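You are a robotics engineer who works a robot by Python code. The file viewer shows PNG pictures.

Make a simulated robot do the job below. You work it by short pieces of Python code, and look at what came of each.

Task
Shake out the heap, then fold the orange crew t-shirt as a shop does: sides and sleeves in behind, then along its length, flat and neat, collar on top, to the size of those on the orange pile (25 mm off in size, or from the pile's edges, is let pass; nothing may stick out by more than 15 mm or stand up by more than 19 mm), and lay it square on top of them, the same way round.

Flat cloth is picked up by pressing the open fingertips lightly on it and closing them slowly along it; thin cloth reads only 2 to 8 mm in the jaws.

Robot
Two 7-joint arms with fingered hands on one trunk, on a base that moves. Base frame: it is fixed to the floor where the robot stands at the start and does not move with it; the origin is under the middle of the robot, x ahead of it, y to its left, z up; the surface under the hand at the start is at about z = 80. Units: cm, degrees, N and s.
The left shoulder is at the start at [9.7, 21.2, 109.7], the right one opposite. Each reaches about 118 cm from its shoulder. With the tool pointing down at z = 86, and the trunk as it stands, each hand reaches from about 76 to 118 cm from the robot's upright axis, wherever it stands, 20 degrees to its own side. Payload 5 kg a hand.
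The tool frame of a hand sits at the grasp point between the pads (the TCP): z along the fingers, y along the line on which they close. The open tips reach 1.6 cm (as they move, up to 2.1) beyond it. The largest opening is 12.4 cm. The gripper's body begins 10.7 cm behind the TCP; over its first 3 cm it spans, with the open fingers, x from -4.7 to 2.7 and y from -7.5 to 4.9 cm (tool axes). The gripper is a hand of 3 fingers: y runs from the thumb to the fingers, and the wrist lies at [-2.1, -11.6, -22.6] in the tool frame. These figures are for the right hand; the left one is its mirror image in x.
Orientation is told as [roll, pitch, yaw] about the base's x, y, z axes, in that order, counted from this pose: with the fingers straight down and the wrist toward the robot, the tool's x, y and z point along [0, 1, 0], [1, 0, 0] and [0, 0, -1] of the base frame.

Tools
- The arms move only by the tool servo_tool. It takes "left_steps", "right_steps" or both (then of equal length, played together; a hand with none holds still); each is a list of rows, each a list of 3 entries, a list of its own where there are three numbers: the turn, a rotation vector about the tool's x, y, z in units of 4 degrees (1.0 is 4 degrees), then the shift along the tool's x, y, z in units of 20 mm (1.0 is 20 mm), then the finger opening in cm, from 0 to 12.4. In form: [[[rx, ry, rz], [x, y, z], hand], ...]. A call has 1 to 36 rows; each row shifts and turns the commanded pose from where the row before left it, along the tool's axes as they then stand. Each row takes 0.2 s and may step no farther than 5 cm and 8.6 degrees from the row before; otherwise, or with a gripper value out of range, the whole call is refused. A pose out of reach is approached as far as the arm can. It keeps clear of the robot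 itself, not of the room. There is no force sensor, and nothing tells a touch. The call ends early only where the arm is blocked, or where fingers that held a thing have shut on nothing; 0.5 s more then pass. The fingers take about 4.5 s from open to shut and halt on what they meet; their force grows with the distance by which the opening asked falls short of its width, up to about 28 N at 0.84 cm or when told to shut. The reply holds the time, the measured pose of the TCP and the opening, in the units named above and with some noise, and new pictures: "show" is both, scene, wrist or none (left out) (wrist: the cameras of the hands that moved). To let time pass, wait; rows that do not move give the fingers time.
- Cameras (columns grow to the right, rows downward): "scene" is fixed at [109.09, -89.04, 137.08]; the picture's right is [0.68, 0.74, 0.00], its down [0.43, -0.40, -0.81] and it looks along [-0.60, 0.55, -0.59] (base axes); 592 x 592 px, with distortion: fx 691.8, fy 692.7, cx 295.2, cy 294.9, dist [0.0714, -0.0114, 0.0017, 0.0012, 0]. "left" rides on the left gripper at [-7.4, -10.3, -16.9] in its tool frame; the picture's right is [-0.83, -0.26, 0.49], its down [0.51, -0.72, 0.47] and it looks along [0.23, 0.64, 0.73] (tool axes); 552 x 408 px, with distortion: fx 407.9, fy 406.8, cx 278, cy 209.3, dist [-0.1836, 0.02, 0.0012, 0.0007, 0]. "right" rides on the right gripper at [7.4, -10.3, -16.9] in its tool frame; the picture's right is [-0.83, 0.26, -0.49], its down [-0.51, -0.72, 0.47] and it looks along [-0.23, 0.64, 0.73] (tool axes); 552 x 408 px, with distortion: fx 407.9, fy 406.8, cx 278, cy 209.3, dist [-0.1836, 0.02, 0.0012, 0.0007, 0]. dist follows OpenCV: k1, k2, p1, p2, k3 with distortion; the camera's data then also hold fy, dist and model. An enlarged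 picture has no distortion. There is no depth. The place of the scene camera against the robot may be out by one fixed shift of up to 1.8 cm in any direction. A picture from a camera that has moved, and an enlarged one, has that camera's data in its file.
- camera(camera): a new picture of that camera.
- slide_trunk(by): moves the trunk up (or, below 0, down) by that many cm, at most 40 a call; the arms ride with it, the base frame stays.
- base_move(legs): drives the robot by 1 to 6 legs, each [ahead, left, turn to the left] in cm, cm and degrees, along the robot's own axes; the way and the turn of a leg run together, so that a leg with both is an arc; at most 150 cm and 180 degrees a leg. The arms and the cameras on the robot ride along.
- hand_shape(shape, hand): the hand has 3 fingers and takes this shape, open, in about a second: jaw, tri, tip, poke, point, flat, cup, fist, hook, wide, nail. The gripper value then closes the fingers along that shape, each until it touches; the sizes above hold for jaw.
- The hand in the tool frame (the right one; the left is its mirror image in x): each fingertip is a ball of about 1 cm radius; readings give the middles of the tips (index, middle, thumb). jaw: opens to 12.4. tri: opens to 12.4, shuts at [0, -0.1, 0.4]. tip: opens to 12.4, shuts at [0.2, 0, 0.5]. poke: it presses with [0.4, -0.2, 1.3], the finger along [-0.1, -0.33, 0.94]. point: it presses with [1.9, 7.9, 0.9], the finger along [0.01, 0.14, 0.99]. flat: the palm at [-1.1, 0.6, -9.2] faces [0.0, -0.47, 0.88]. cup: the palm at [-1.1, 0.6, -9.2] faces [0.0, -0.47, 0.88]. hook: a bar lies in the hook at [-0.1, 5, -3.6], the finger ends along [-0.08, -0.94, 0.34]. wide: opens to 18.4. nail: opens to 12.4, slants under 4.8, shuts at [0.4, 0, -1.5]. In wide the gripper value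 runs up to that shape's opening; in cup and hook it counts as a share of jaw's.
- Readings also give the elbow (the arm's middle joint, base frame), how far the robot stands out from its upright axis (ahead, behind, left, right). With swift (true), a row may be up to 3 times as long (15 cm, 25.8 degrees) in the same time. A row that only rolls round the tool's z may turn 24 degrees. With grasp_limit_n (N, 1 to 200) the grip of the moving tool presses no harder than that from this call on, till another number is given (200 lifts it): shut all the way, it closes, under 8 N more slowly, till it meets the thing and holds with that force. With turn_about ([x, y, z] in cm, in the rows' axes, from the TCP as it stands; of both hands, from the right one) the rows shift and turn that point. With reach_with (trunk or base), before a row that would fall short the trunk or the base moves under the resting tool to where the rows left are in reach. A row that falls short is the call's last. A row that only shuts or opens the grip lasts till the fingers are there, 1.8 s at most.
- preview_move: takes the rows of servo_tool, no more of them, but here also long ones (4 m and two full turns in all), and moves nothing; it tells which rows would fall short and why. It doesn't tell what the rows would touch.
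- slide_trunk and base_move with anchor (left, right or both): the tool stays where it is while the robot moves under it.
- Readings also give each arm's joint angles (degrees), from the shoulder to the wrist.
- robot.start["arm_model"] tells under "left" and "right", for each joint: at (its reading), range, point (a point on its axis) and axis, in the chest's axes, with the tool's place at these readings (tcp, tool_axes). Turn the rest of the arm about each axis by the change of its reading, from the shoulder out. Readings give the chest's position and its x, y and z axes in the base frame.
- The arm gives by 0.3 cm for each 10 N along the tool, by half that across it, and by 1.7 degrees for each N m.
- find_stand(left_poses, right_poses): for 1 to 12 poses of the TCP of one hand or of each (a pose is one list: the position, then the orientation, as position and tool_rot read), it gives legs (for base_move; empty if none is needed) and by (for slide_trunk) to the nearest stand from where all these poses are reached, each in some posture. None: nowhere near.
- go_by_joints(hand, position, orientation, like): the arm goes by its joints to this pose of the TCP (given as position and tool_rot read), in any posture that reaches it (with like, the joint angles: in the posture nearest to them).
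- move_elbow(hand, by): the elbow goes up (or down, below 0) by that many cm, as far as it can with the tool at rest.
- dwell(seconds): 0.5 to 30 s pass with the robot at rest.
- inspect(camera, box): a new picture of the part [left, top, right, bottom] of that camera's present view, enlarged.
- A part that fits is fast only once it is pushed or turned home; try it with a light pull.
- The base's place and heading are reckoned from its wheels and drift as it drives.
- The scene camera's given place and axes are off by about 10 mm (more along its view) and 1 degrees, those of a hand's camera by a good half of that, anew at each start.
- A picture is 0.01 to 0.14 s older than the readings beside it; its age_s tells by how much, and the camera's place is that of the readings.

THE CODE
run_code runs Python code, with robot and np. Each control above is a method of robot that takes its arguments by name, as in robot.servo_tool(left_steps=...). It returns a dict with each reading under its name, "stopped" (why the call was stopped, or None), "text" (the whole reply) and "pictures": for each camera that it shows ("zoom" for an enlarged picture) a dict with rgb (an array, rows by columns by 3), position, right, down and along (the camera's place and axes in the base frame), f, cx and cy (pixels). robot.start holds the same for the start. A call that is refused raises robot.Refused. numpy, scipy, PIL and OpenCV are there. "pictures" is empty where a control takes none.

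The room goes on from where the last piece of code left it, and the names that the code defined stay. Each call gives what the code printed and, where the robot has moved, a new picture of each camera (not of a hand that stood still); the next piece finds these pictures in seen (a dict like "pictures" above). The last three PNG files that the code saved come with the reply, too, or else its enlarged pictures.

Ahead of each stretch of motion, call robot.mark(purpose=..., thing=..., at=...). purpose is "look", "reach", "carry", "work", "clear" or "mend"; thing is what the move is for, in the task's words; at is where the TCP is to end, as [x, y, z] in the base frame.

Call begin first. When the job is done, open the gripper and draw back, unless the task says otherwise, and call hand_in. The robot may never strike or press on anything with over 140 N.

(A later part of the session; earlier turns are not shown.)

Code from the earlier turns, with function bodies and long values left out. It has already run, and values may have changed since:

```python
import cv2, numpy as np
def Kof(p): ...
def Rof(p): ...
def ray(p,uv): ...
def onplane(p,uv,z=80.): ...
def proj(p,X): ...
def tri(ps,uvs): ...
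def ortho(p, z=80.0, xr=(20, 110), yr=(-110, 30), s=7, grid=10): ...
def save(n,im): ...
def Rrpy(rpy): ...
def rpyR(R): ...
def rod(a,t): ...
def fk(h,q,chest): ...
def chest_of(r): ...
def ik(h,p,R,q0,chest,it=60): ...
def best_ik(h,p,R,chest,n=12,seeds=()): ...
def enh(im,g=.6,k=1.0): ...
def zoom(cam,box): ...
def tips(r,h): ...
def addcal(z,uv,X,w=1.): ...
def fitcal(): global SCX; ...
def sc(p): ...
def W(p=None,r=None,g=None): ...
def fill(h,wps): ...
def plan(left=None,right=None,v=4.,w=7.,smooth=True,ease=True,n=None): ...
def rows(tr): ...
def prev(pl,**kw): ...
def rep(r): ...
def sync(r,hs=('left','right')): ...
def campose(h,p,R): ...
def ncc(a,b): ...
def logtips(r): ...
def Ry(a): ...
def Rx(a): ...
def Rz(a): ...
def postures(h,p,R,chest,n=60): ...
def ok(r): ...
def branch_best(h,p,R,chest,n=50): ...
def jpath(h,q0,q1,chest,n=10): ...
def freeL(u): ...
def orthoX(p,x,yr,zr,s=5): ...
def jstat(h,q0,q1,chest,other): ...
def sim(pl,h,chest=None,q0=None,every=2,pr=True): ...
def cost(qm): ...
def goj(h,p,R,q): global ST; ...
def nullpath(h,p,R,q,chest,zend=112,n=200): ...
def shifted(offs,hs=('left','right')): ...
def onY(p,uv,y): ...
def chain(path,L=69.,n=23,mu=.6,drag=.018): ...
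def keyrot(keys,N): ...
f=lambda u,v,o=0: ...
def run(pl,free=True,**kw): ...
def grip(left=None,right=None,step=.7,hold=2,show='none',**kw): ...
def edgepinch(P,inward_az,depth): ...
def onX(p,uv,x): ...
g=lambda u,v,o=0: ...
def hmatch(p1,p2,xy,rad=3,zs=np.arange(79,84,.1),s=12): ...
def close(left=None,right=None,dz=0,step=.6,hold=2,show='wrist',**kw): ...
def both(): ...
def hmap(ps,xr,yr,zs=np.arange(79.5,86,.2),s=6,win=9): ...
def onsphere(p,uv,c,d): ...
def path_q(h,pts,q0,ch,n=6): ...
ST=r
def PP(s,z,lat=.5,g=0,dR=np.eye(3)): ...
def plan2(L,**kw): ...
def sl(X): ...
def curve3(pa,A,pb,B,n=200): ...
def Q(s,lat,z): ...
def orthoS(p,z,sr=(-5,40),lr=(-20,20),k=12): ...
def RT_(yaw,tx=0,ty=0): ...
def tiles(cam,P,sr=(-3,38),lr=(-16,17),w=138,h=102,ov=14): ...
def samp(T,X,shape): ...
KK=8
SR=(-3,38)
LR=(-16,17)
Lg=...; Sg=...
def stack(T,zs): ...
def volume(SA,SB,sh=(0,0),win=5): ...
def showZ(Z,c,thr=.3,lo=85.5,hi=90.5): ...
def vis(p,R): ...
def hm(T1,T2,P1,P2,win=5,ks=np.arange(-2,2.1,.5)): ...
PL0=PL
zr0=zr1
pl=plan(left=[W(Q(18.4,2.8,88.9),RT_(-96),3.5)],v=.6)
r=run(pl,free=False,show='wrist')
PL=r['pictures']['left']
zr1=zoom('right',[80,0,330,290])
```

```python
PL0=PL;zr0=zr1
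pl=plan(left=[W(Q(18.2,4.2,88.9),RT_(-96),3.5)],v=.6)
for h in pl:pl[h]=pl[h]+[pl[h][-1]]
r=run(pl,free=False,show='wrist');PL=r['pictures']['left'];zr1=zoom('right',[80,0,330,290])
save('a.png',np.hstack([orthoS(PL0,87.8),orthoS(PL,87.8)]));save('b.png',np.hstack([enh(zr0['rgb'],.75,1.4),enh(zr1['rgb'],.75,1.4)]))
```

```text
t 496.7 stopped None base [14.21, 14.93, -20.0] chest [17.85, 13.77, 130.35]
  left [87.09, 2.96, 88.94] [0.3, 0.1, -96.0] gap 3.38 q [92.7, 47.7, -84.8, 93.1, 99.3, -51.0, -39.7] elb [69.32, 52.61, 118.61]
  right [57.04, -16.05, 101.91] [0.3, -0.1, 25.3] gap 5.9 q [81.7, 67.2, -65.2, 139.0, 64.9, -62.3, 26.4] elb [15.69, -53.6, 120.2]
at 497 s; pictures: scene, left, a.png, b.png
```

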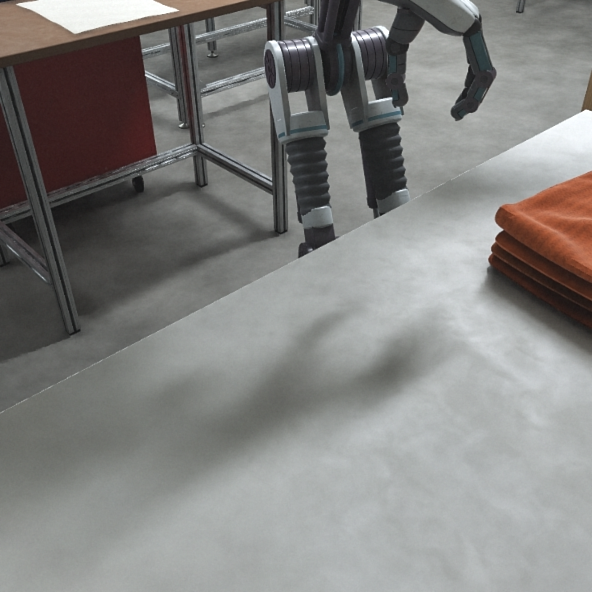

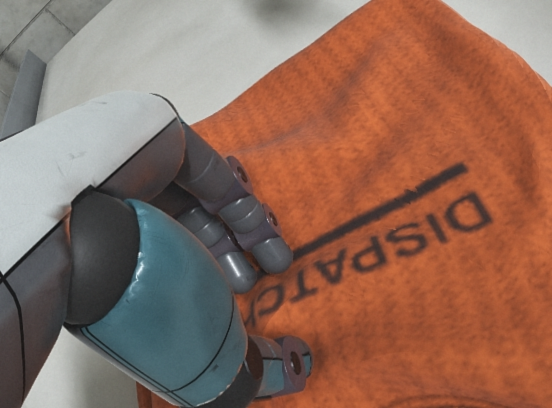

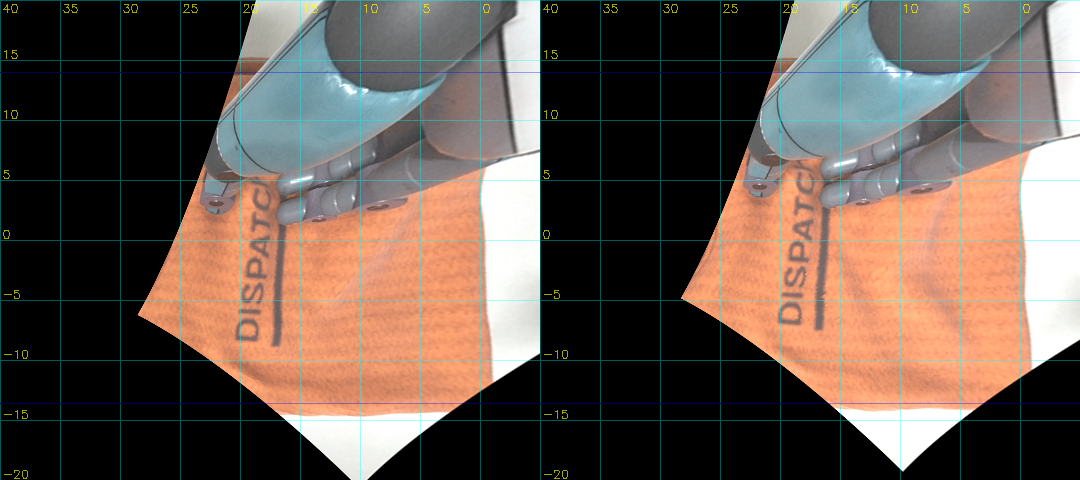

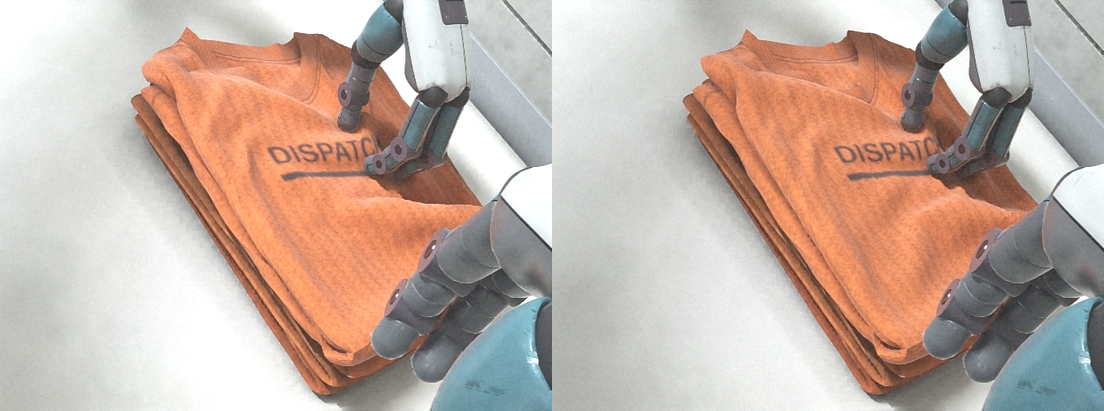

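```python
for p,y in[([103,24,106],-108),([100,24,107],-104),([93,26,108],-95),([92,27,110],-95),([90,27,109],-88)]:print(p,y,np.round(vis(p,RT_(y)),2))
robot.mark(purpose='clear',thing='folded orange t-shirt',at=[92,27,110])
pl=plan(left=[W(Q(18.2,4.2,93.5),RT_(-96),3.5),W([102,24,106],RT_(-106),3.5)],v=3.5)
if ok(prev(pl)):
    r=run(pl,quiet=True);P1=robot.camera(camera='left')['pictures']['left'];T1=tiles('left',P1)
    pl=plan(left=[W([92,27,109],RT_(-95),3.5)],v=3)
    if ok(prev(pl)):
        r=run(pl,quiet=True);P2=robot.camera(camera='left')['pictures']['left'];T2=tiles('left',P2)
Z,c=hm(T1,T2,P1,P2,ks=np.arange(-3,3.1,.5));save('a.png',showZ(Z,c,.5));save('b.png',np.hstack([enh(P1['rgb'],.8,1.3),enh(P2['rgb'],.8,1.3)]))
m=(c>.8)&(Sg>1)&(Sg<27)&(abs(Lg-.4)<12);print('median',np.median(Z[m]),'p99',np.percentile(Z[m],99),'max',Z[m].max(),'rib',np.median(Z[(c>.7)&(Sg>32)&(Sg<34)&(abs(Lg-1)<3)]))
```

```text
[103, 24, 106] -108 [ 0.98 51.22 46.31]
[100, 24, 107] -104 [ 0.98 50.68 44.12]
[93, 26, 108] -95 [ 0.93 50.83 42.66]
[92, 27, 110] -95 [ 0.92 52.93 41.92]
[90, 27, 109] -88 [ 0.91 51.57 41.9 ]
rows 14 | every row is in reach
left fingertips at the last pose, as now bent (base frame): [[100.4, 21.6, 105.6], [102.8, 20.9, 105.6], [102.8, 26.6, 105.7]]
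rows 5 | every row is in reach
left fingertips at the last pose, as now bent (base frame): [[90.9, 24.4, 108.4], [93.4, 24.2, 108.4], [92.3, 29.8, 108.6]]
[[0.718, -3.0], [0.734, -2.5], [0.738, -2.0], [0.776, -1.5], [0.802, -1.0], [0.862, -0.5], [0.912, 0.0], [0.95, 0.5], [0.952, 1.0], [0.924, 1.5], [0.873, 2.0], [0.831, 2.5], [0.778, 3.0]]
median 88.29999999999976 p99 90.19999999999965 max 90.39999999999964 rib 86.49999999999986
at 501 s; pictures: scene, left, a.png, b.png
```

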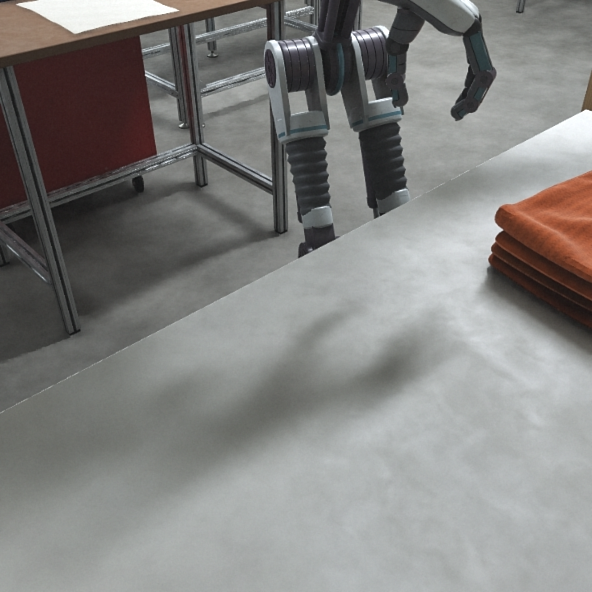

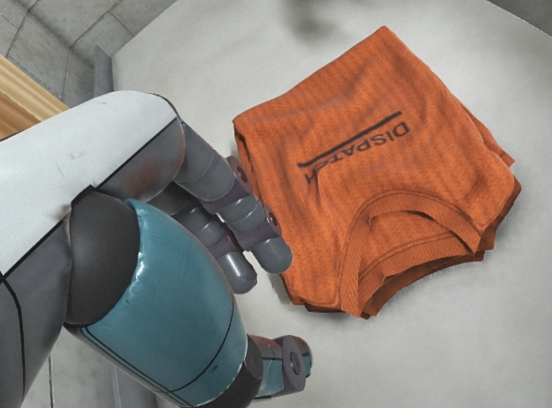

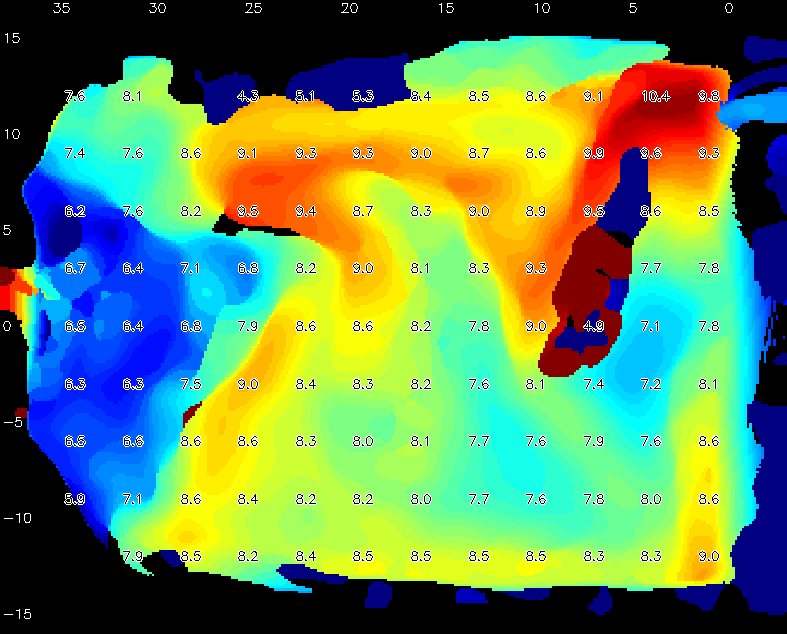

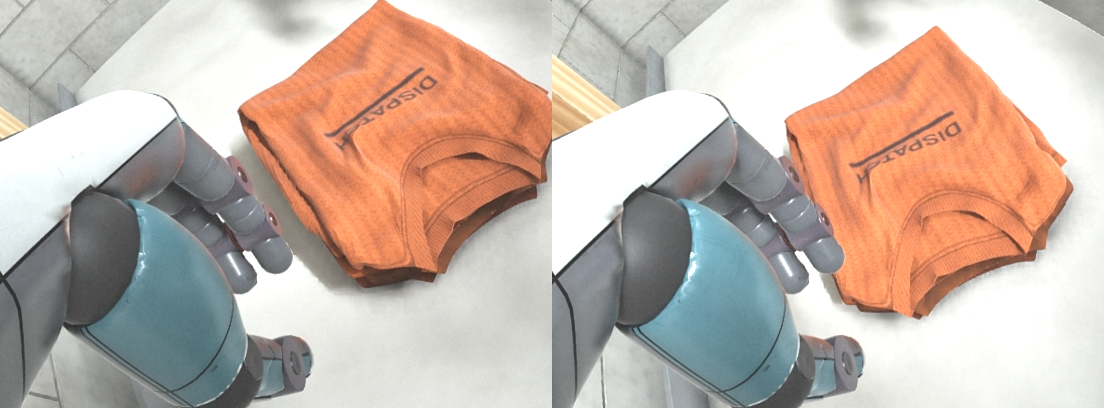

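```python
def zc(cam,P,s,l,z,w=110):
    u=proj(P,[Q(s,l,z)])[0];h=w*408/552;x=np.clip(u[0]-w/2,0,552-w);y=np.clip(u[1]-h/2,0,408-h);return zoom(cam,[x,y,x+w,y+h])
def orthoT(T,z,sr=(-5,40),lr=(-18,19),k=14):
    ims=[orthoS(t,z,sr,lr,k) for t in T];out=ims[0].copy()
    for im in ims[1:]:m=im[...,0].astype(int)>out[...,0].astype(int)+30;out[m]=im[m]
    return out
save('a.png',np.hstack([orthoS(P1,88,k=13),orthoS(P2,88,k=13)]))
save('b.png',cv2.resize(enh(P1['rgb'][70:300,220:460],.65,1.3),None,fx=3.3,fy=3.3,interpolation=cv2.INTER_CUBIC))
for n,a,b in [('far fold corner',[238,108],[233,120]),('near fold corner',[381,0],[384,25]),('far tip',[437,273],[360,317]),('pile far tip (3rd)',[447,271],[374,315]),('far shoulder',[364,266],[305,302])]:
    X,e=tri([P1,P2],[a,b]);print(n,sl(X),round(e[0],2))
```

```text
far fold corner [[ 1.1 13.4 90.1]] 0.04
near fold corner [[  0.3 -13.5  88.8]] 0.15
far tip [[36.5  7.9 85.5]] 0.11
pile far tip (3rd) [[36.2  6.9 83.4]] 0.09
far shoulder [[32.  13.  86.4]] 0.28
at 501 s; pictures: a.png, b.png
```

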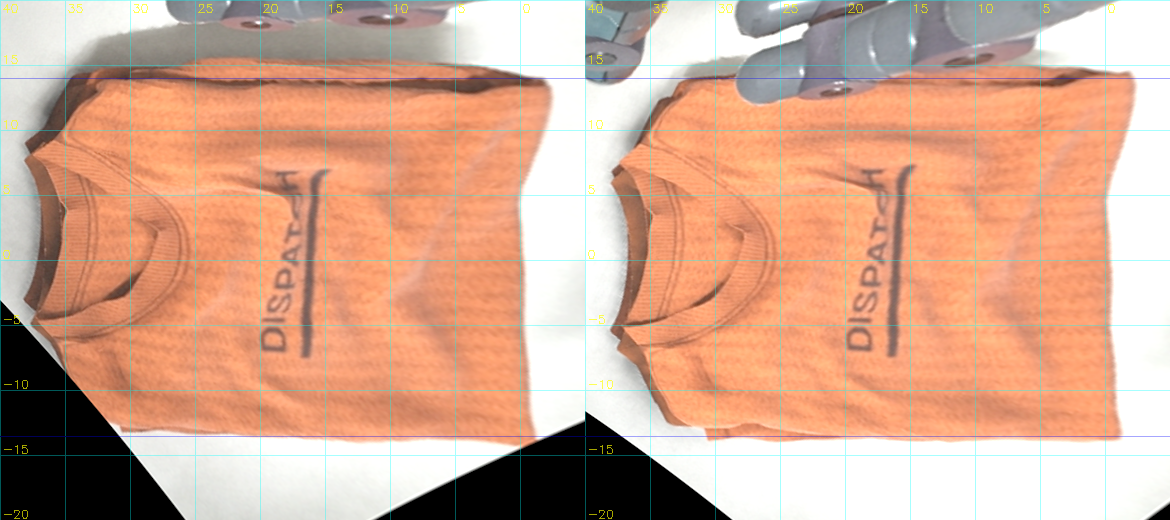

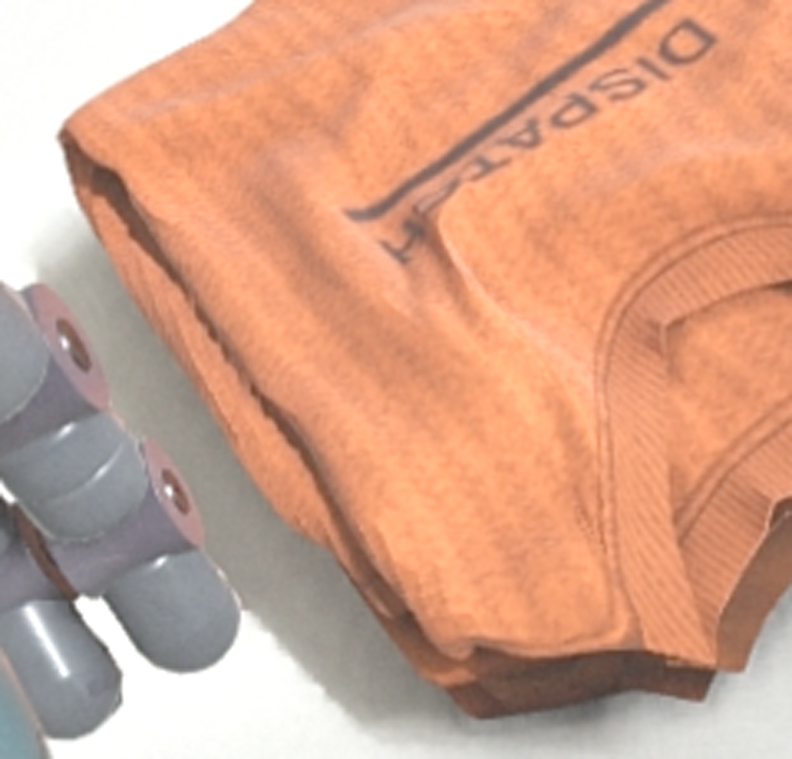

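```python
RLw=RT_(-8,-3)
robot.mark(purpose='work',thing='far fold corner of the orange t-shirt (press it flat)',at=list(Q(2.5,8.6,88).round(1)))
pl=plan(left=[W(Q(10,8.3,98),RT_(-25,-3),5.5),W(Q(3.9,8.2,92.3),RLw,5.5)],v=3.8)
sim(pl,'left',chest_of(ST),every=4)
if ok(prev(pl)):
    r=run(pl,show='wrist');PLa_=r['pictures']['left']
    pl=plan(left=[W(Q(3.9,8.2,87.95),RLw,5.5)],v=1.2)
    for h in pl:pl[h]=pl[h]+[pl[h][-1]]
    r=run(pl,free=False,show='wrist');PL0=r['pictures']['left'];print(sl(tips(r,'left')))
    save('a.png',np.hstack([orthoS(PLa_,87,sr=(-8,12),lr=(-8,19),k=18),orthoS(PL0,87,sr=(-8,12),lr=(-8,19),k=18)]))
```

```text
0 [ 92.  27. 109.] [102.  69. -76.  93. 116. -72. -53.] e 0.0 elb [ 61.  67. 127.]
4 [ 92.  14. 107.] [104.  62. -82. 104.  92. -55.  -9.] e 0.0 elb [ 65.  62. 127.]
8 [ 91.   1. 101.] [103.  48. -87. 107.  56. -59.  47.] e 0.0 elb [ 70.  53. 125.]
12 [ 90. -11.  94.] [ 98.  30. -89.  98.  37. -79.  83.] e 0.0 elb [ 73.  38. 119.]
13 [ 90. -12.  92.] [ 97.  28. -89.  96.  36. -81.  86.] e 0.0 elb [ 73.  36. 119.]
rows 13 | every row is in reach
left fingertips at the last pose, as now bent (base frame): [[92.0, -12.9, 91.9], [92.4, -10.4, 91.9], [86.7, -11.2, 91.7]]
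t 504.4 stopped None base [14.21, 14.94, -20.0] chest [17.82, 13.78, 130.36]
  left [89.43, -11.61, 92.37] [0.1, -2.8, -8.4] gap 5.33 q [96.4, 27.8, -88.4, 96.8, 36.2, -81.4, 85.6] elb [73.41, 36.31, 118.1]
  right [57.04, -16.03, 101.94] [0.3, -0.1, 25.3] gap 5.9 q [81.8, 67.2, -65.2, 139.0, 64.9, -62.3, 26.4] elb [15.82, -53.61, 120.19]
t 505.7 stopped None base [14.21, 14.94, -20.0] chest [17.75, 13.82, 130.35]
  left [89.66, -11.65, 88.24] [-0.2, -3.2, -7.9] gap 5.36 q [93.9, 27.1, -89.9, 94.6, 33.1, -78.8, 87.3] elb [72.8, 35.9, 116.09]
  right [56.97, -16.02, 101.96] [0.2, -0.2, 25.3] gap 5.9 q [81.7, 67.2, -65.2, 139.0, 64.9, -62.3, 26.4] elb [15.7, -53.62, 120.19]
[[ 2.9 12.  88. ]
 [ 5.3 12.1 87.9]
 [ 4.1  4.5 87.8]]
at 506 s; pictures: scene, left, a.png
```

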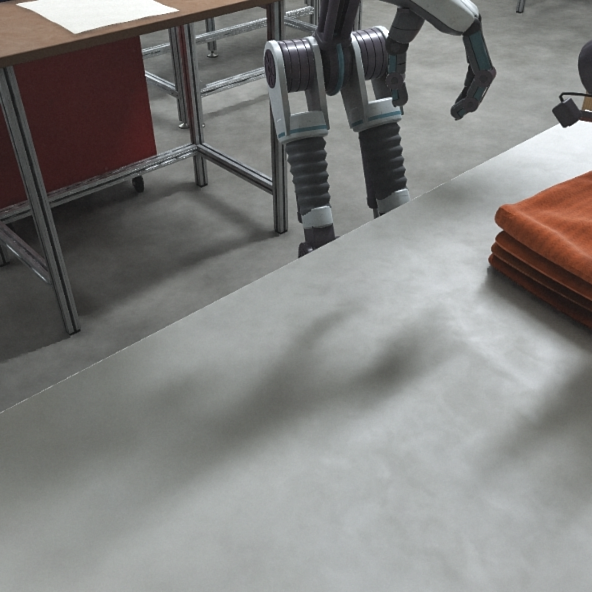

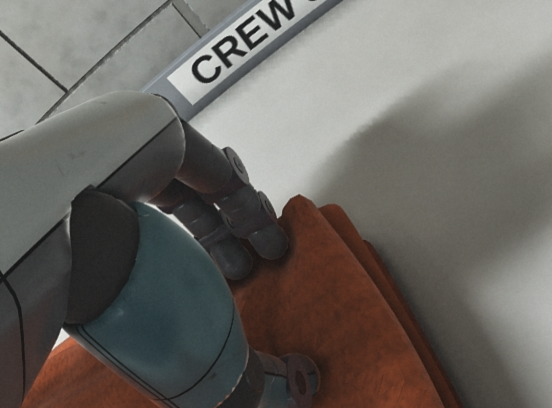

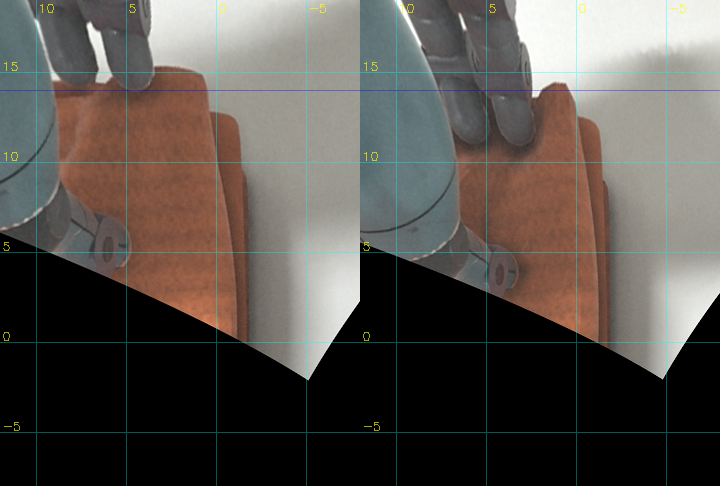

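```python
RLw2=RT_(-14,-3)
pl=plan(left=[W(Q(3.0,8.5,87.9),RLw2,5.5)],v=.3,w=2)
for h in pl:pl[h]=pl[h]+[pl[h][-1]]*4
r=run(pl,free=False,show='wrist');PL0=r['pictures']['left'];print(sl(tips(r,'left')))
pl=plan(left=[W(Q(3.2,8.3,92.5),RLw2,5.5)],v=1.5)
for h in pl:pl[h]=pl[h]+[pl[h][-1]]*2
r=run(pl,show='wrist');PL=r['pictures']['left']
save('a.png',np.hstack([orthoS(p,87,sr=(-8,12),lr=(-8,19),k=18) for p in(PLa_,PL0,PL)]))
save('b.png',np.hstack([enh(PLa_['rgb'],.7,1.4),enh(PL['rgb'],.7,1.4)]))
```

```text
t 507.4 stopped None base [14.21, 14.94, -20.0] chest [17.77, 13.84, 130.33]
  left [89.87, -12.41, 88.22] [0.1, -2.9, -13.6] gap 5.54 q [94.2, 27.3, -90.0, 93.9, 34.1, -74.7, 82.1] elb [72.89, 36.11, 116.39]
  right [56.98, -16.0, 101.97] [0.2, -0.1, 25.3] gap 5.9 q [81.7, 67.2, -65.2, 139.0, 64.9, -62.3, 26.4] elb [15.7, -53.68, 120.21]
[[ 1.9 12.1 87.9]
 [ 4.2 12.4 87.9]
 [ 3.8  4.8 87.6]]
t 508.8 stopped None base [14.21, 14.93, -20.0] chest [17.86, 13.78, 130.35]
  left [89.66, -12.24, 92.48] [0.1, -3.1, -13.6] gap 5.51 q [97.0, 28.3, -88.9, 96.7, 36.7, -77.4, 81.5] elb [73.41, 36.68, 118.51]
  right [57.06, -16.05, 101.93] [0.3, -0.1, 25.3] gap 5.9 q [81.8, 67.2, -65.2, 139.0, 64.9, -62.3, 26.4] elb [15.7, -53.68, 120.21]
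at 509 s; pictures: scene, left, a.png, b.png
```

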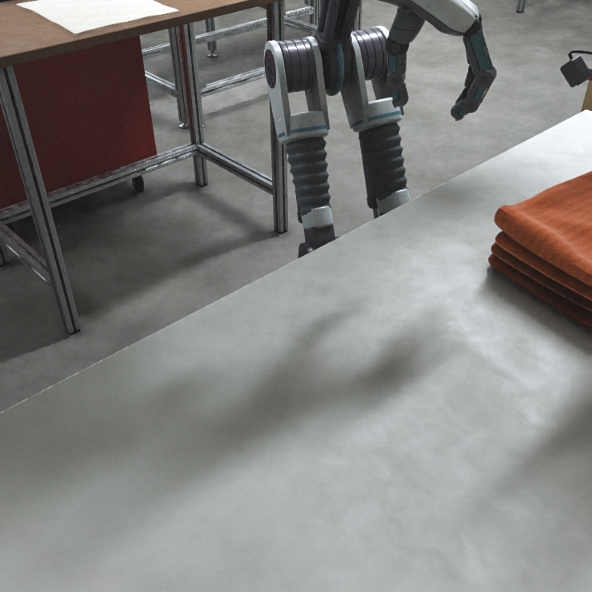

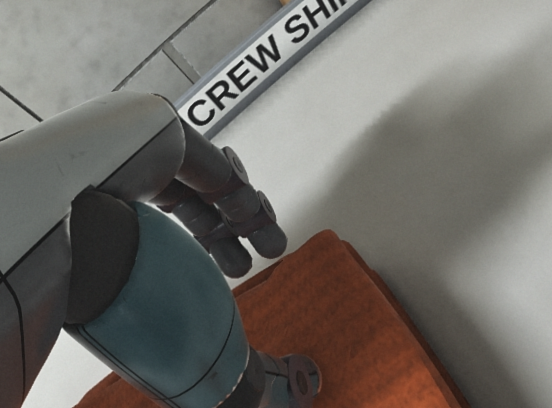

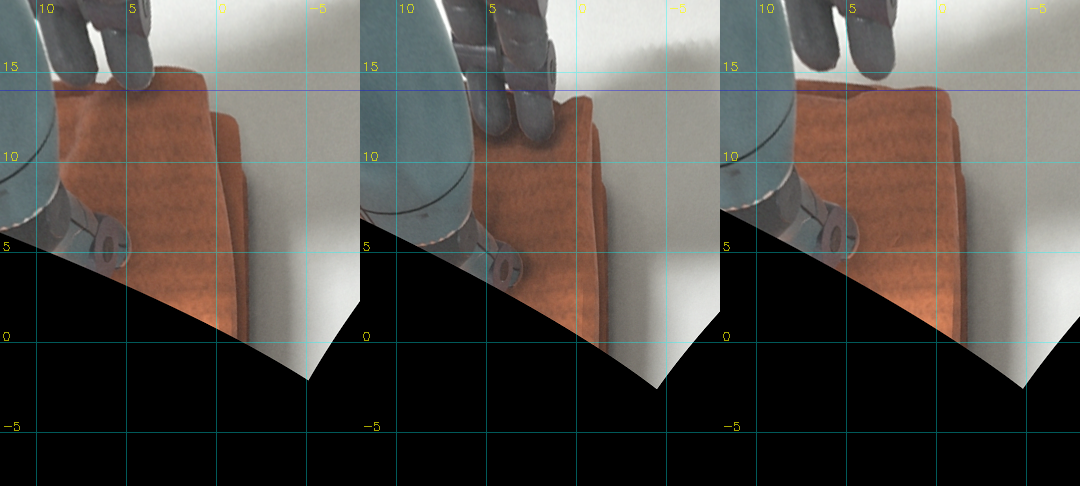

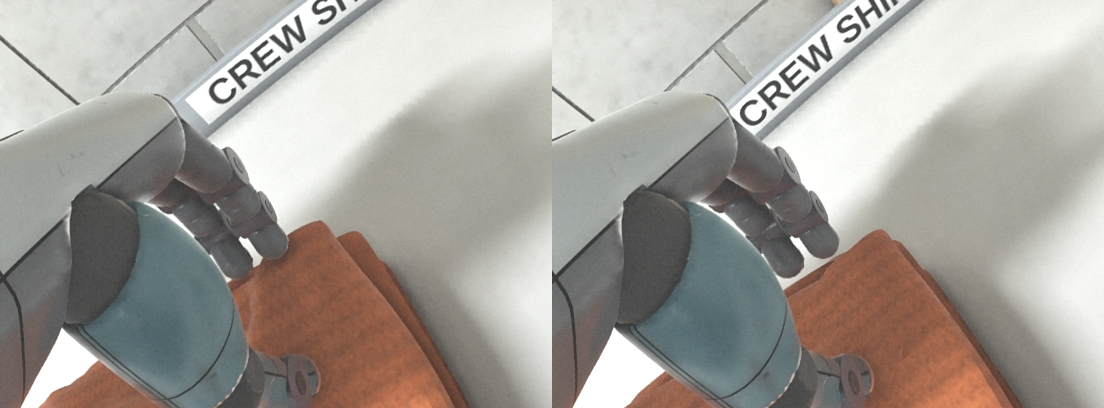

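```python
res=[]
for x in range(70,100,3):
  for y in range(6,36,3):
    for z in(104,108,112):
      for yaw in(-95,-80,-65,-50,-35):
        v,dist,ang=vis([x,y,z],RT_(yaw));res.append((round(float(v),2),round(dist),round(ang),x,y,z,yaw))
for yaw in(-95,-80,-65,-50,-35):print(sorted([t for t in res if t[6]==yaw],key=lambda t:(-t[0],t[1]))[:5])
```

```text
[(1.0, 54, 46, 97, 30, 108, -95), (1.0, 57, 43, 97, 30, 112, -95), (1.0, 59, 45, 97, 33, 112, -95), (0.99, 56, 48, 97, 33, 108, -95), (0.98, 52, 44, 97, 27, 108, -95)]
[(0.99, 57, 44, 91, 33, 112, -80), (0.98, 57, 44, 94, 33, 112, -80), (0.97, 51, 36, 91, 24, 112, -80), (0.97, 52, 44, 91, 30, 108, -80), (0.97, 53, 39, 91, 27, 112, -80)]
[(0.98, 56, 42, 85, 33, 112, -65), (0.98, 56, 42, 88, 33, 112, -65), (0.97, 53, 45, 85, 33, 108, -65), (0.97, 54, 40, 85, 30, 112, -65), (0.96, 49, 41, 85, 27, 108, -65)]
[(0.99, 53, 45, 79, 33, 108, -50), (0.99, 56, 42, 79, 33, 112, -50), (0.97, 51, 43, 79, 30, 108, -50), (0.97, 54, 46, 76, 33, 108, -50), (0.97, 54, 40, 79, 30, 112, -50)]
[(0.98, 57, 44, 70, 33, 112, -35), (0.97, 53, 45, 70, 30, 108, -35), (0.97, 56, 42, 70, 30, 112, -35), (0.95, 55, 41, 70, 27, 112, -35), (0.95, 55, 47, 70, 33, 108, -35)]
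at 509 s; pictures: none, as the robot has not moved
```

```python
robot.mark(purpose='clear',thing='folded orange t-shirt on the pile',at=[78,31,109])
pl=plan(left=[W([89.5,-4,100],RT_(-28),6),W([87,27,109],RT_(-66),6)],v=4)
if ok(prev(pl)):
    r=run(pl,quiet=True);P1=robot.camera(camera='left')['pictures']['left'];T1=tiles('left',P1)
    pl=plan(left=[W([78,31,109],RT_(-53),6)],v=3)
    if ok(prev(pl)):
        r=run(pl,quiet=True);P2=robot.camera(camera='left')['pictures']['left'];T2=tiles('left',P2)
Z,c=hm(T1,T2,P1,P2,ks=np.arange(-3,3.1,.5));save('a.png',showZ(Z,c,.5));save('b.png',np.hstack([enh(P1['rgb'],.8,1.3),enh(P2['rgb'],.8,1.3)]))
m=(c>.8)&(Sg>1)&(Sg<27)&(abs(Lg-.4)<12);print('median',np.median(Z[m]),'p99',np.percentile(Z[m],99),'max',Z[m].max(),'rib',np.median(Z[(c>.7)&(Sg>32)&(Sg<34)&(abs(Lg-1)<3)]))
PR=robot.camera(camera='right')['pictures']['right'];save('c.png',np.hstack([enh(zoom('right',[70,0,380,300])['rgb'],.75,1.35),orthoS(P1,87.5,k=10.28)[:411]]))
```

```text
rows 12 | every row is in reach
left fingertips at the last pose, as now bent (base frame): [[87.9, 23.3, 108.4], [90.1, 24.2, 108.4], [85.6, 30.5, 108.4]]
rows 4 | every row is in reach
left fingertips at the last pose, as now bent (base frame): [[79.7, 27.5, 108.5], [81.6, 28.9, 108.5], [75.6, 34.3, 108.6]]
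[[0.678, -3.0], [0.7, -2.5], [0.704, -2.0], [0.767, -1.5], [0.814, -1.0], [0.896, -0.5], [0.947, 0.0], [0.974, 0.5], [0.959, 1.0], [0.91, 1.5], [0.831, 2.0], [0.78, 2.5], [0.713, 3.0]]
median 88.49999999999974 p99 89.49999999999969 max 89.69999999999968 rib 86.29999999999987
at 513 s; pictures: scene, left, a.png, b.png, c.png
```

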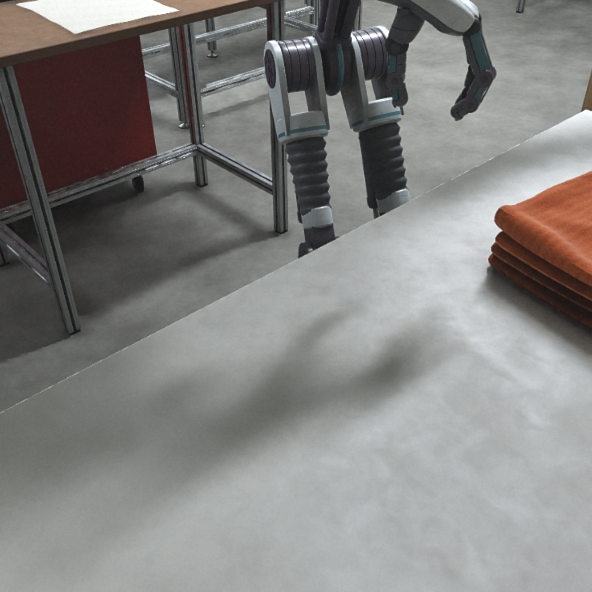

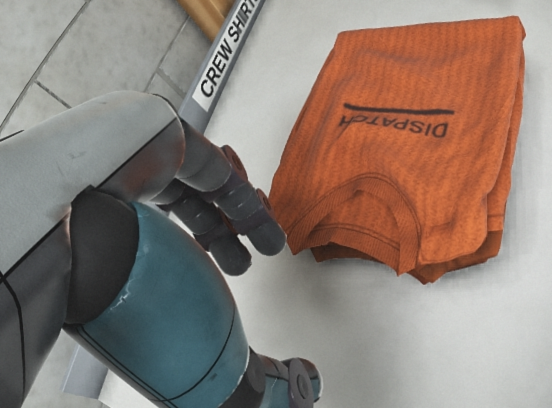

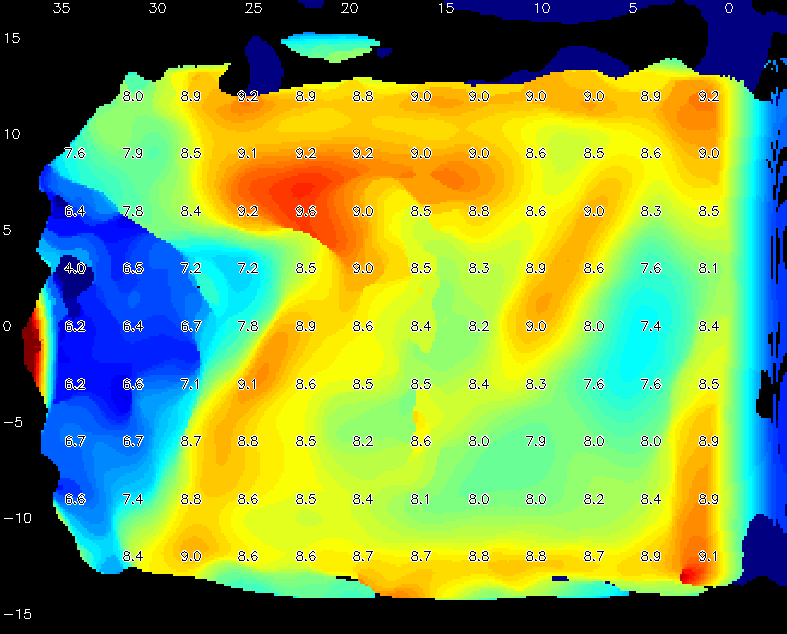

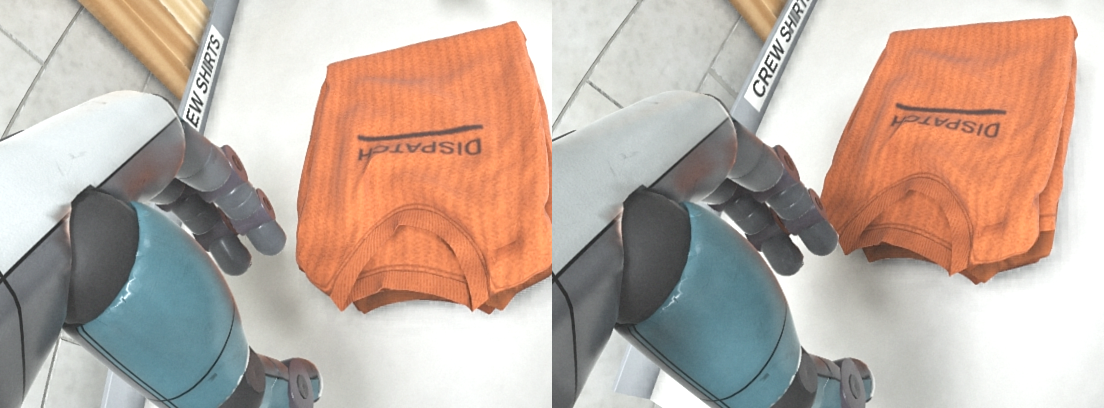

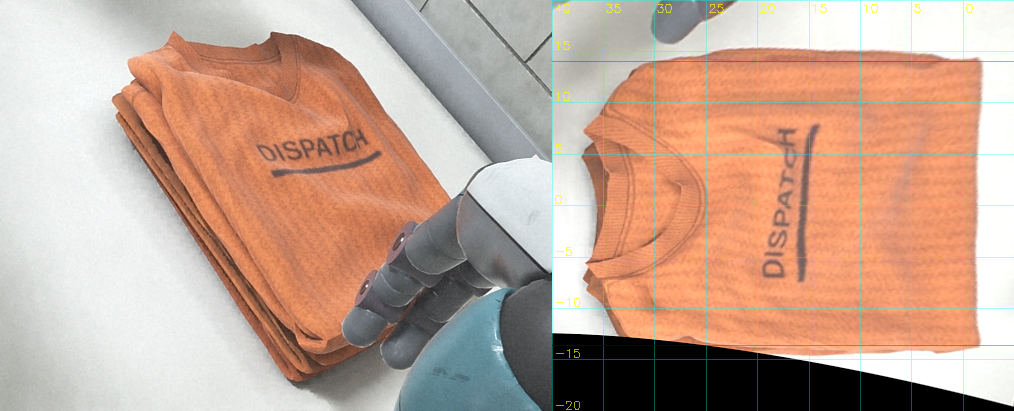

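```python
P1o,P2o,Zo,co=P1,P2,Z,c
RLs_=RT_(-90)
robot.mark(purpose='work',thing='wave on top of the folded orange t-shirt (smooth it out)',at=list(Q(19.3,11,88.9).round(1)))
pl=plan(left=[W(Q(21,8.5,96),RLs_,5),W(Q(18.6,9.5,91.5),RLs_,5)],v=4)
if ok(prev(pl)):
    r=run(pl,quiet=True)
    pl=plan(left=[W(Q(18.6,9.5,88.9),RLs_,5)],v=1.2)
    for h in pl:pl[h]=pl[h]+[pl[h][-1]]
    r=run(pl,free=False,show='wrist');PL0=r['pictures']['left'];zr0=zoom('right',[80,0,380,290]);print(sl(tips(r,'left')))
    if r['left_position'][2]<89.05:
        pl=plan(left=[W(Q(19.3,10.8,88.9),RLs_,5)],v=.5)
        for h in pl:pl[h]=pl[h]+[pl[h][-1]]
        r=run(pl,free=False,show='wrist');PL=r['pictures']['left'];zr1=zoom('right',[80,0,380,290])
        save('a.png',np.hstack([orthoS(PL0,87.8),orthoS(PL,87.8)]));save('b.png',np.hstack([enh(zr0['rgb'],.75,1.4),enh(zr1['rgb'],.75,1.4)]))
```

```text
rows 11 | every row is in reach
left fingertips at the last pose, as now bent (base frame): [[91.4, -1.1, 90.9], [93.8, -1.1, 90.9], [92.2, 6.8, 91.0]]
t 516.3 stopped None base [14.21, 14.93, -20.0] chest [17.82, 13.77, 130.39]
  left [92.38, 2.88, 88.94] [0.1, 0.1, -90.0] gap 4.97 q [92.9, 45.3, -83.7, 85.6, 99.5, -50.9, -38.6] elb [70.02, 50.71, 118.41]
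  right [57.05, -16.05, 101.92] [0.3, -0.1, 25.3] gap 5.9 q [81.7, 67.2, -65.3, 138.9, 64.8, -62.3, 26.4] elb [15.7, -53.59, 120.21]
[[15.2  9.1 88.4]
 [15.3 11.5 88.4]
 [22.3  9.1 88.6]]
t 517.6 stopped None base [14.21, 14.94, -20.0] chest [17.8, 13.77, 130.39]
  left [93.73, 3.45, 88.94] [0.2, 0.1, -90.0] gap 5.0 q [92.7, 44.9, -82.9, 83.4, 100.7, -51.8, -40.9] elb [70.11, 50.39, 118.31]
  right [57.03, -16.05, 101.92] [0.3, -0.1, 25.3] gap 5.9 q [81.7, 67.2, -65.3, 138.9, 64.9, -62.3, 26.4] elb [15.7, -53.59, 120.21]
at 518 s; pictures: scene, left, a.png, b.png
```

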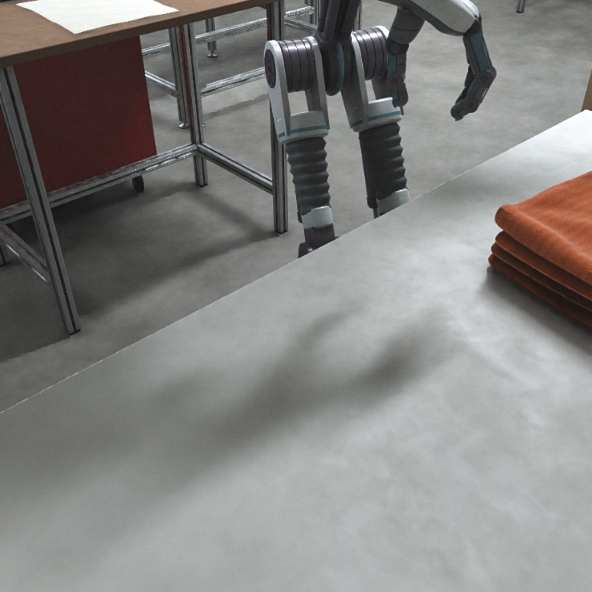

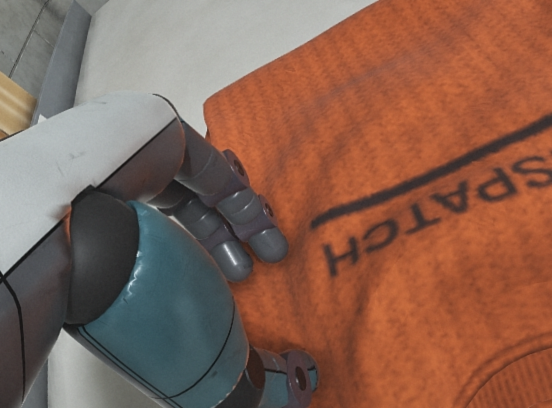

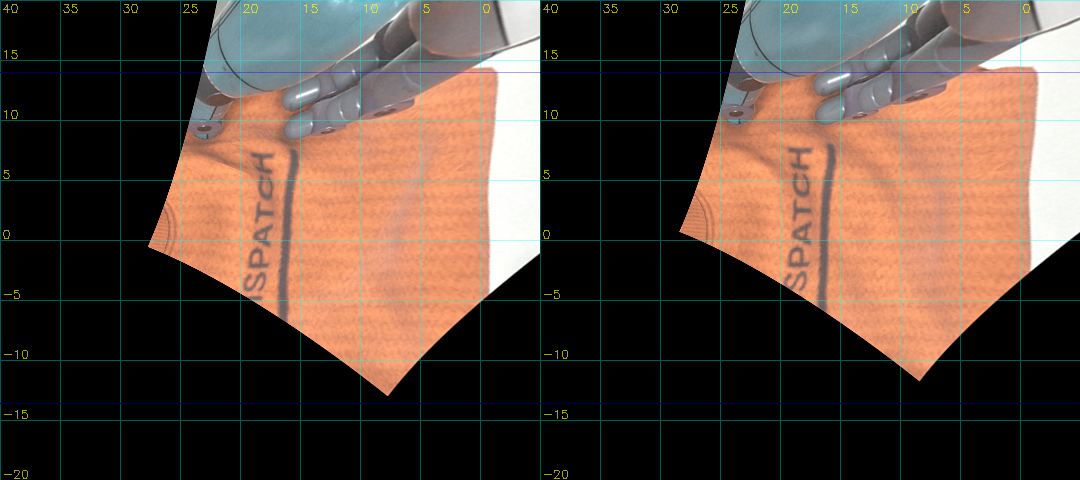

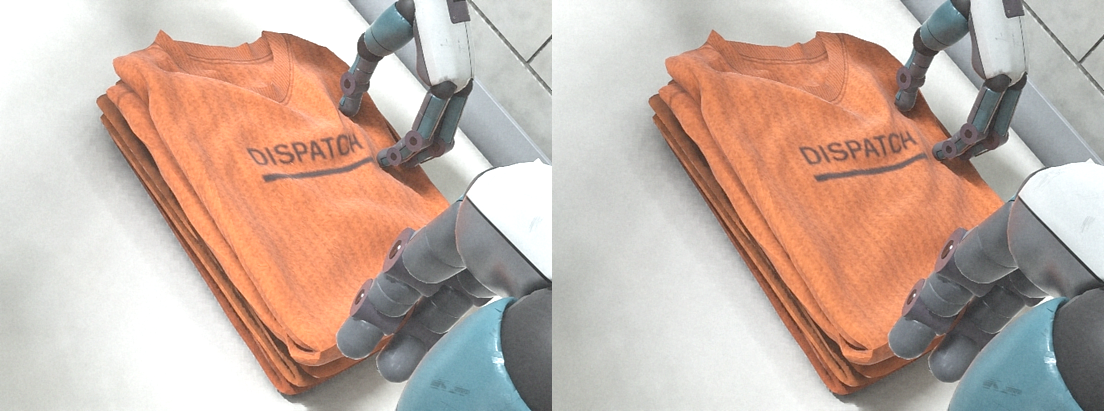

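```python
robot.mark(purpose='clear',thing='orange crew t-shirt',at=[92,27,109])
pl=plan(left=[W([93.73,3.45,94.],RT_(-90),5.),W([93.5,10,102.],RT_(-92),5.5),W([92,27,109],RT_(-95),6.)],v=4.,w=7.)
r=prev(pl)
if ok(r):
    r=run(pl,free=True)
    P1=robot.camera(camera='left')['pictures']['left'];T1=tiles('left',P1)
    save('a.png',P1['rgb'])
print(vis([78,31,109],RT_(-53)),vis([72,31,109],RT_(-45)))
```

```text
rows 9 | every row is in reach
left fingertips at the last pose, as now bent (base frame): [[91.0, 23.6, 108.5], [93.3, 23.3, 108.5], [92.3, 30.6, 108.8]]
t 520.0 stopped None base [14.22, 14.93, -20.0] chest [17.87, 13.71, 130.3]
  left [92.05, 26.89, 109.08] [-0.1, 0.1, -95.0] gap 5.83 q [102.8, 68.4, -75.8, 93.1, 116.2, -72.9, -53.5] elb [61.29, 66.4, 127.19]
  right [57.06, -16.1, 101.9] [0.3, -0.1, 25.3] gap 5.9 q [81.8, 67.2, -65.1, 139.0, 65.0, -62.3, 26.4] elb [15.71, -53.69, 120.09]
(np.float64(0.9583333333333334), np.float64(53.026455958641684), np.float64(43.62867295589668)) (np.float64(0.95), np.float64(54.48581946726013), np.float64(45.21572153336955))
at 520 s; pictures: scene, left, a.png
```

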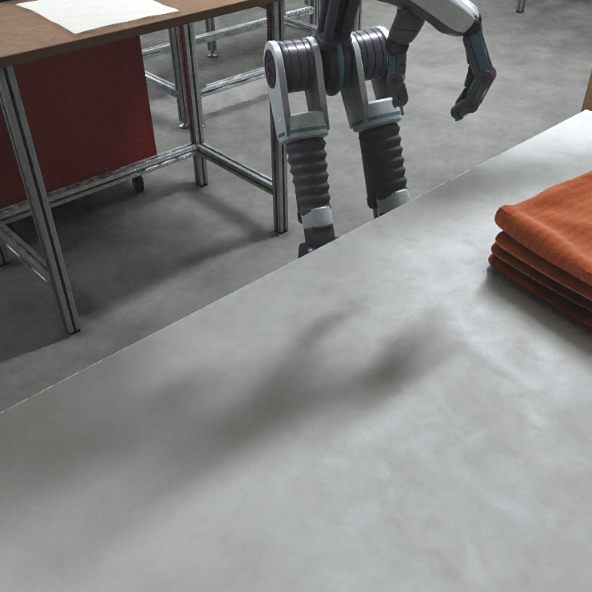

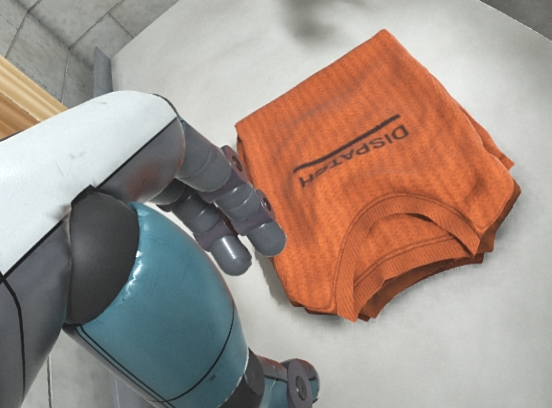

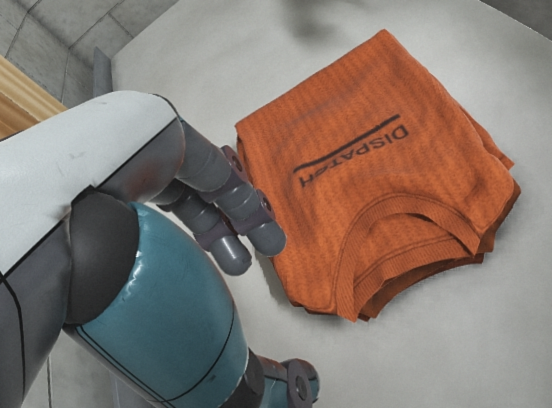

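```python
robot.mark(purpose='clear',thing='orange crew t-shirt',at=[74,31,109])
pl=plan(left=[W([74,31,109],RT_(-48),6.5)],v=4.,w=7.)
r=prev(pl)
if ok(r):
    r=run(pl,free=True)
    P2=robot.camera(camera='left')['pictures']['left'];T2=tiles('left',P2)
    Z,c=hm(T1,T2,P1,P2,ks=np.arange(-3,3.1,.5)); save('a.png',showZ(Z,c,.5))
```

```text
rows 7 | every row is in reach
left fingertips at the last pose, as now bent (base frame): [[76.0, 27.7, 108.4], [77.8, 29.3, 108.4], [71.4, 34.1, 108.6]]
t 521.9 stopped None base [14.21, 14.94, -20.0] chest [17.88, 13.78, 130.28]
  left [74.03, 31.08, 108.89] [0.2, -0.2, -48.0] gap 6.34 q [98.4, 94.6, -74.4, 135.5, 82.4, -54.8, 16.2] elb [43.29, 78.09, 130.57]
  right [57.05, -16.06, 101.9] [0.3, -0.1, 25.3] gap 5.9 q [81.8, 67.2, -65.1, 139.0, 65.0, -62.3, 26.4] elb [15.71, -53.69, 120.09]
[[0.709, -3.0], [0.718, -2.5], [0.715, -2.0], [0.731, -1.5], [0.738, -1.0], [0.79, -0.5], [0.839, 0.0], [0.901, 0.5], [0.933, 1.0], [0.919, 1.5], [0.87, 2.0], [0.82, 2.5], [0.764, 3.0]]
at 522 s; pictures: scene, left, a.png
```

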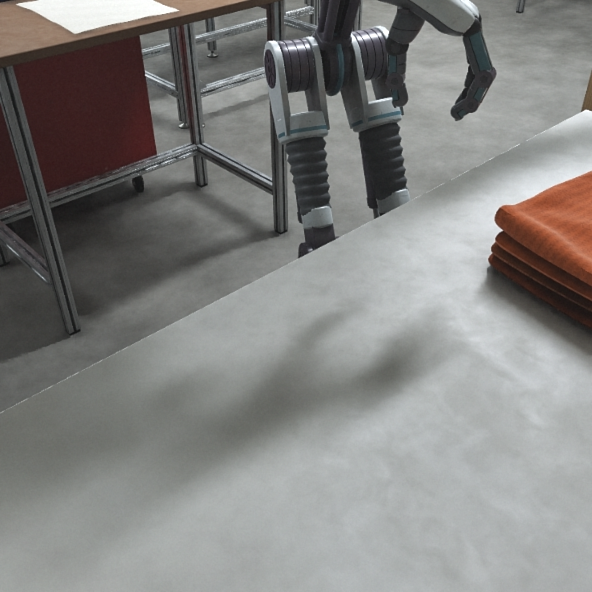

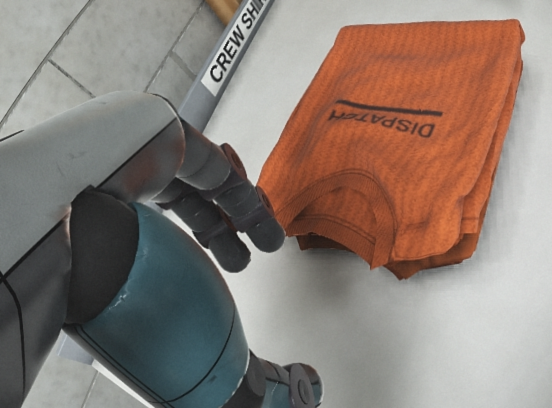

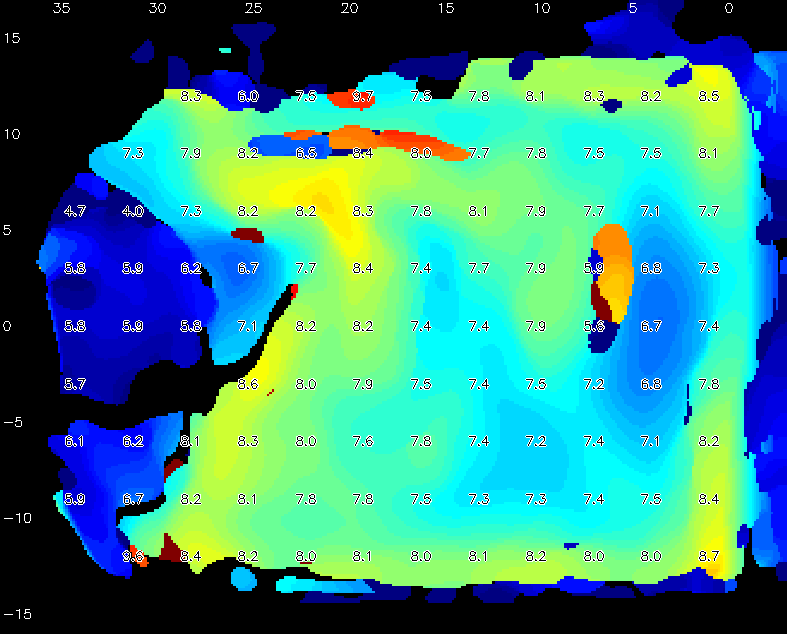

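```python
m=(c>.7);m[:int((LR[1]-11)*KK)]=0;m[int((LR[1]+12)*KK):]=0;m[:,:int((SR[1]-27)*KK)]=0;m[:,int((SR[1]-0)*KK):]=0
print(np.percentile(Z[m],[5,50,95,98]))
save('a.png',np.vstack([orthoS(P1,87.5),orthoS(P2,87.5)]))
z1=zoom('left',[250,0,552,300]);save('b.png',enh(z1['rgb'],.7,1.3))
z2=zoom('scene',[470,150,592,340]);save('c.png',enh(z2['rgb'],.7,1.3))
```

```text
[86.8 87.7 88.5 88.7]
at 522 s; pictures: a.png, b.png, c.png
```

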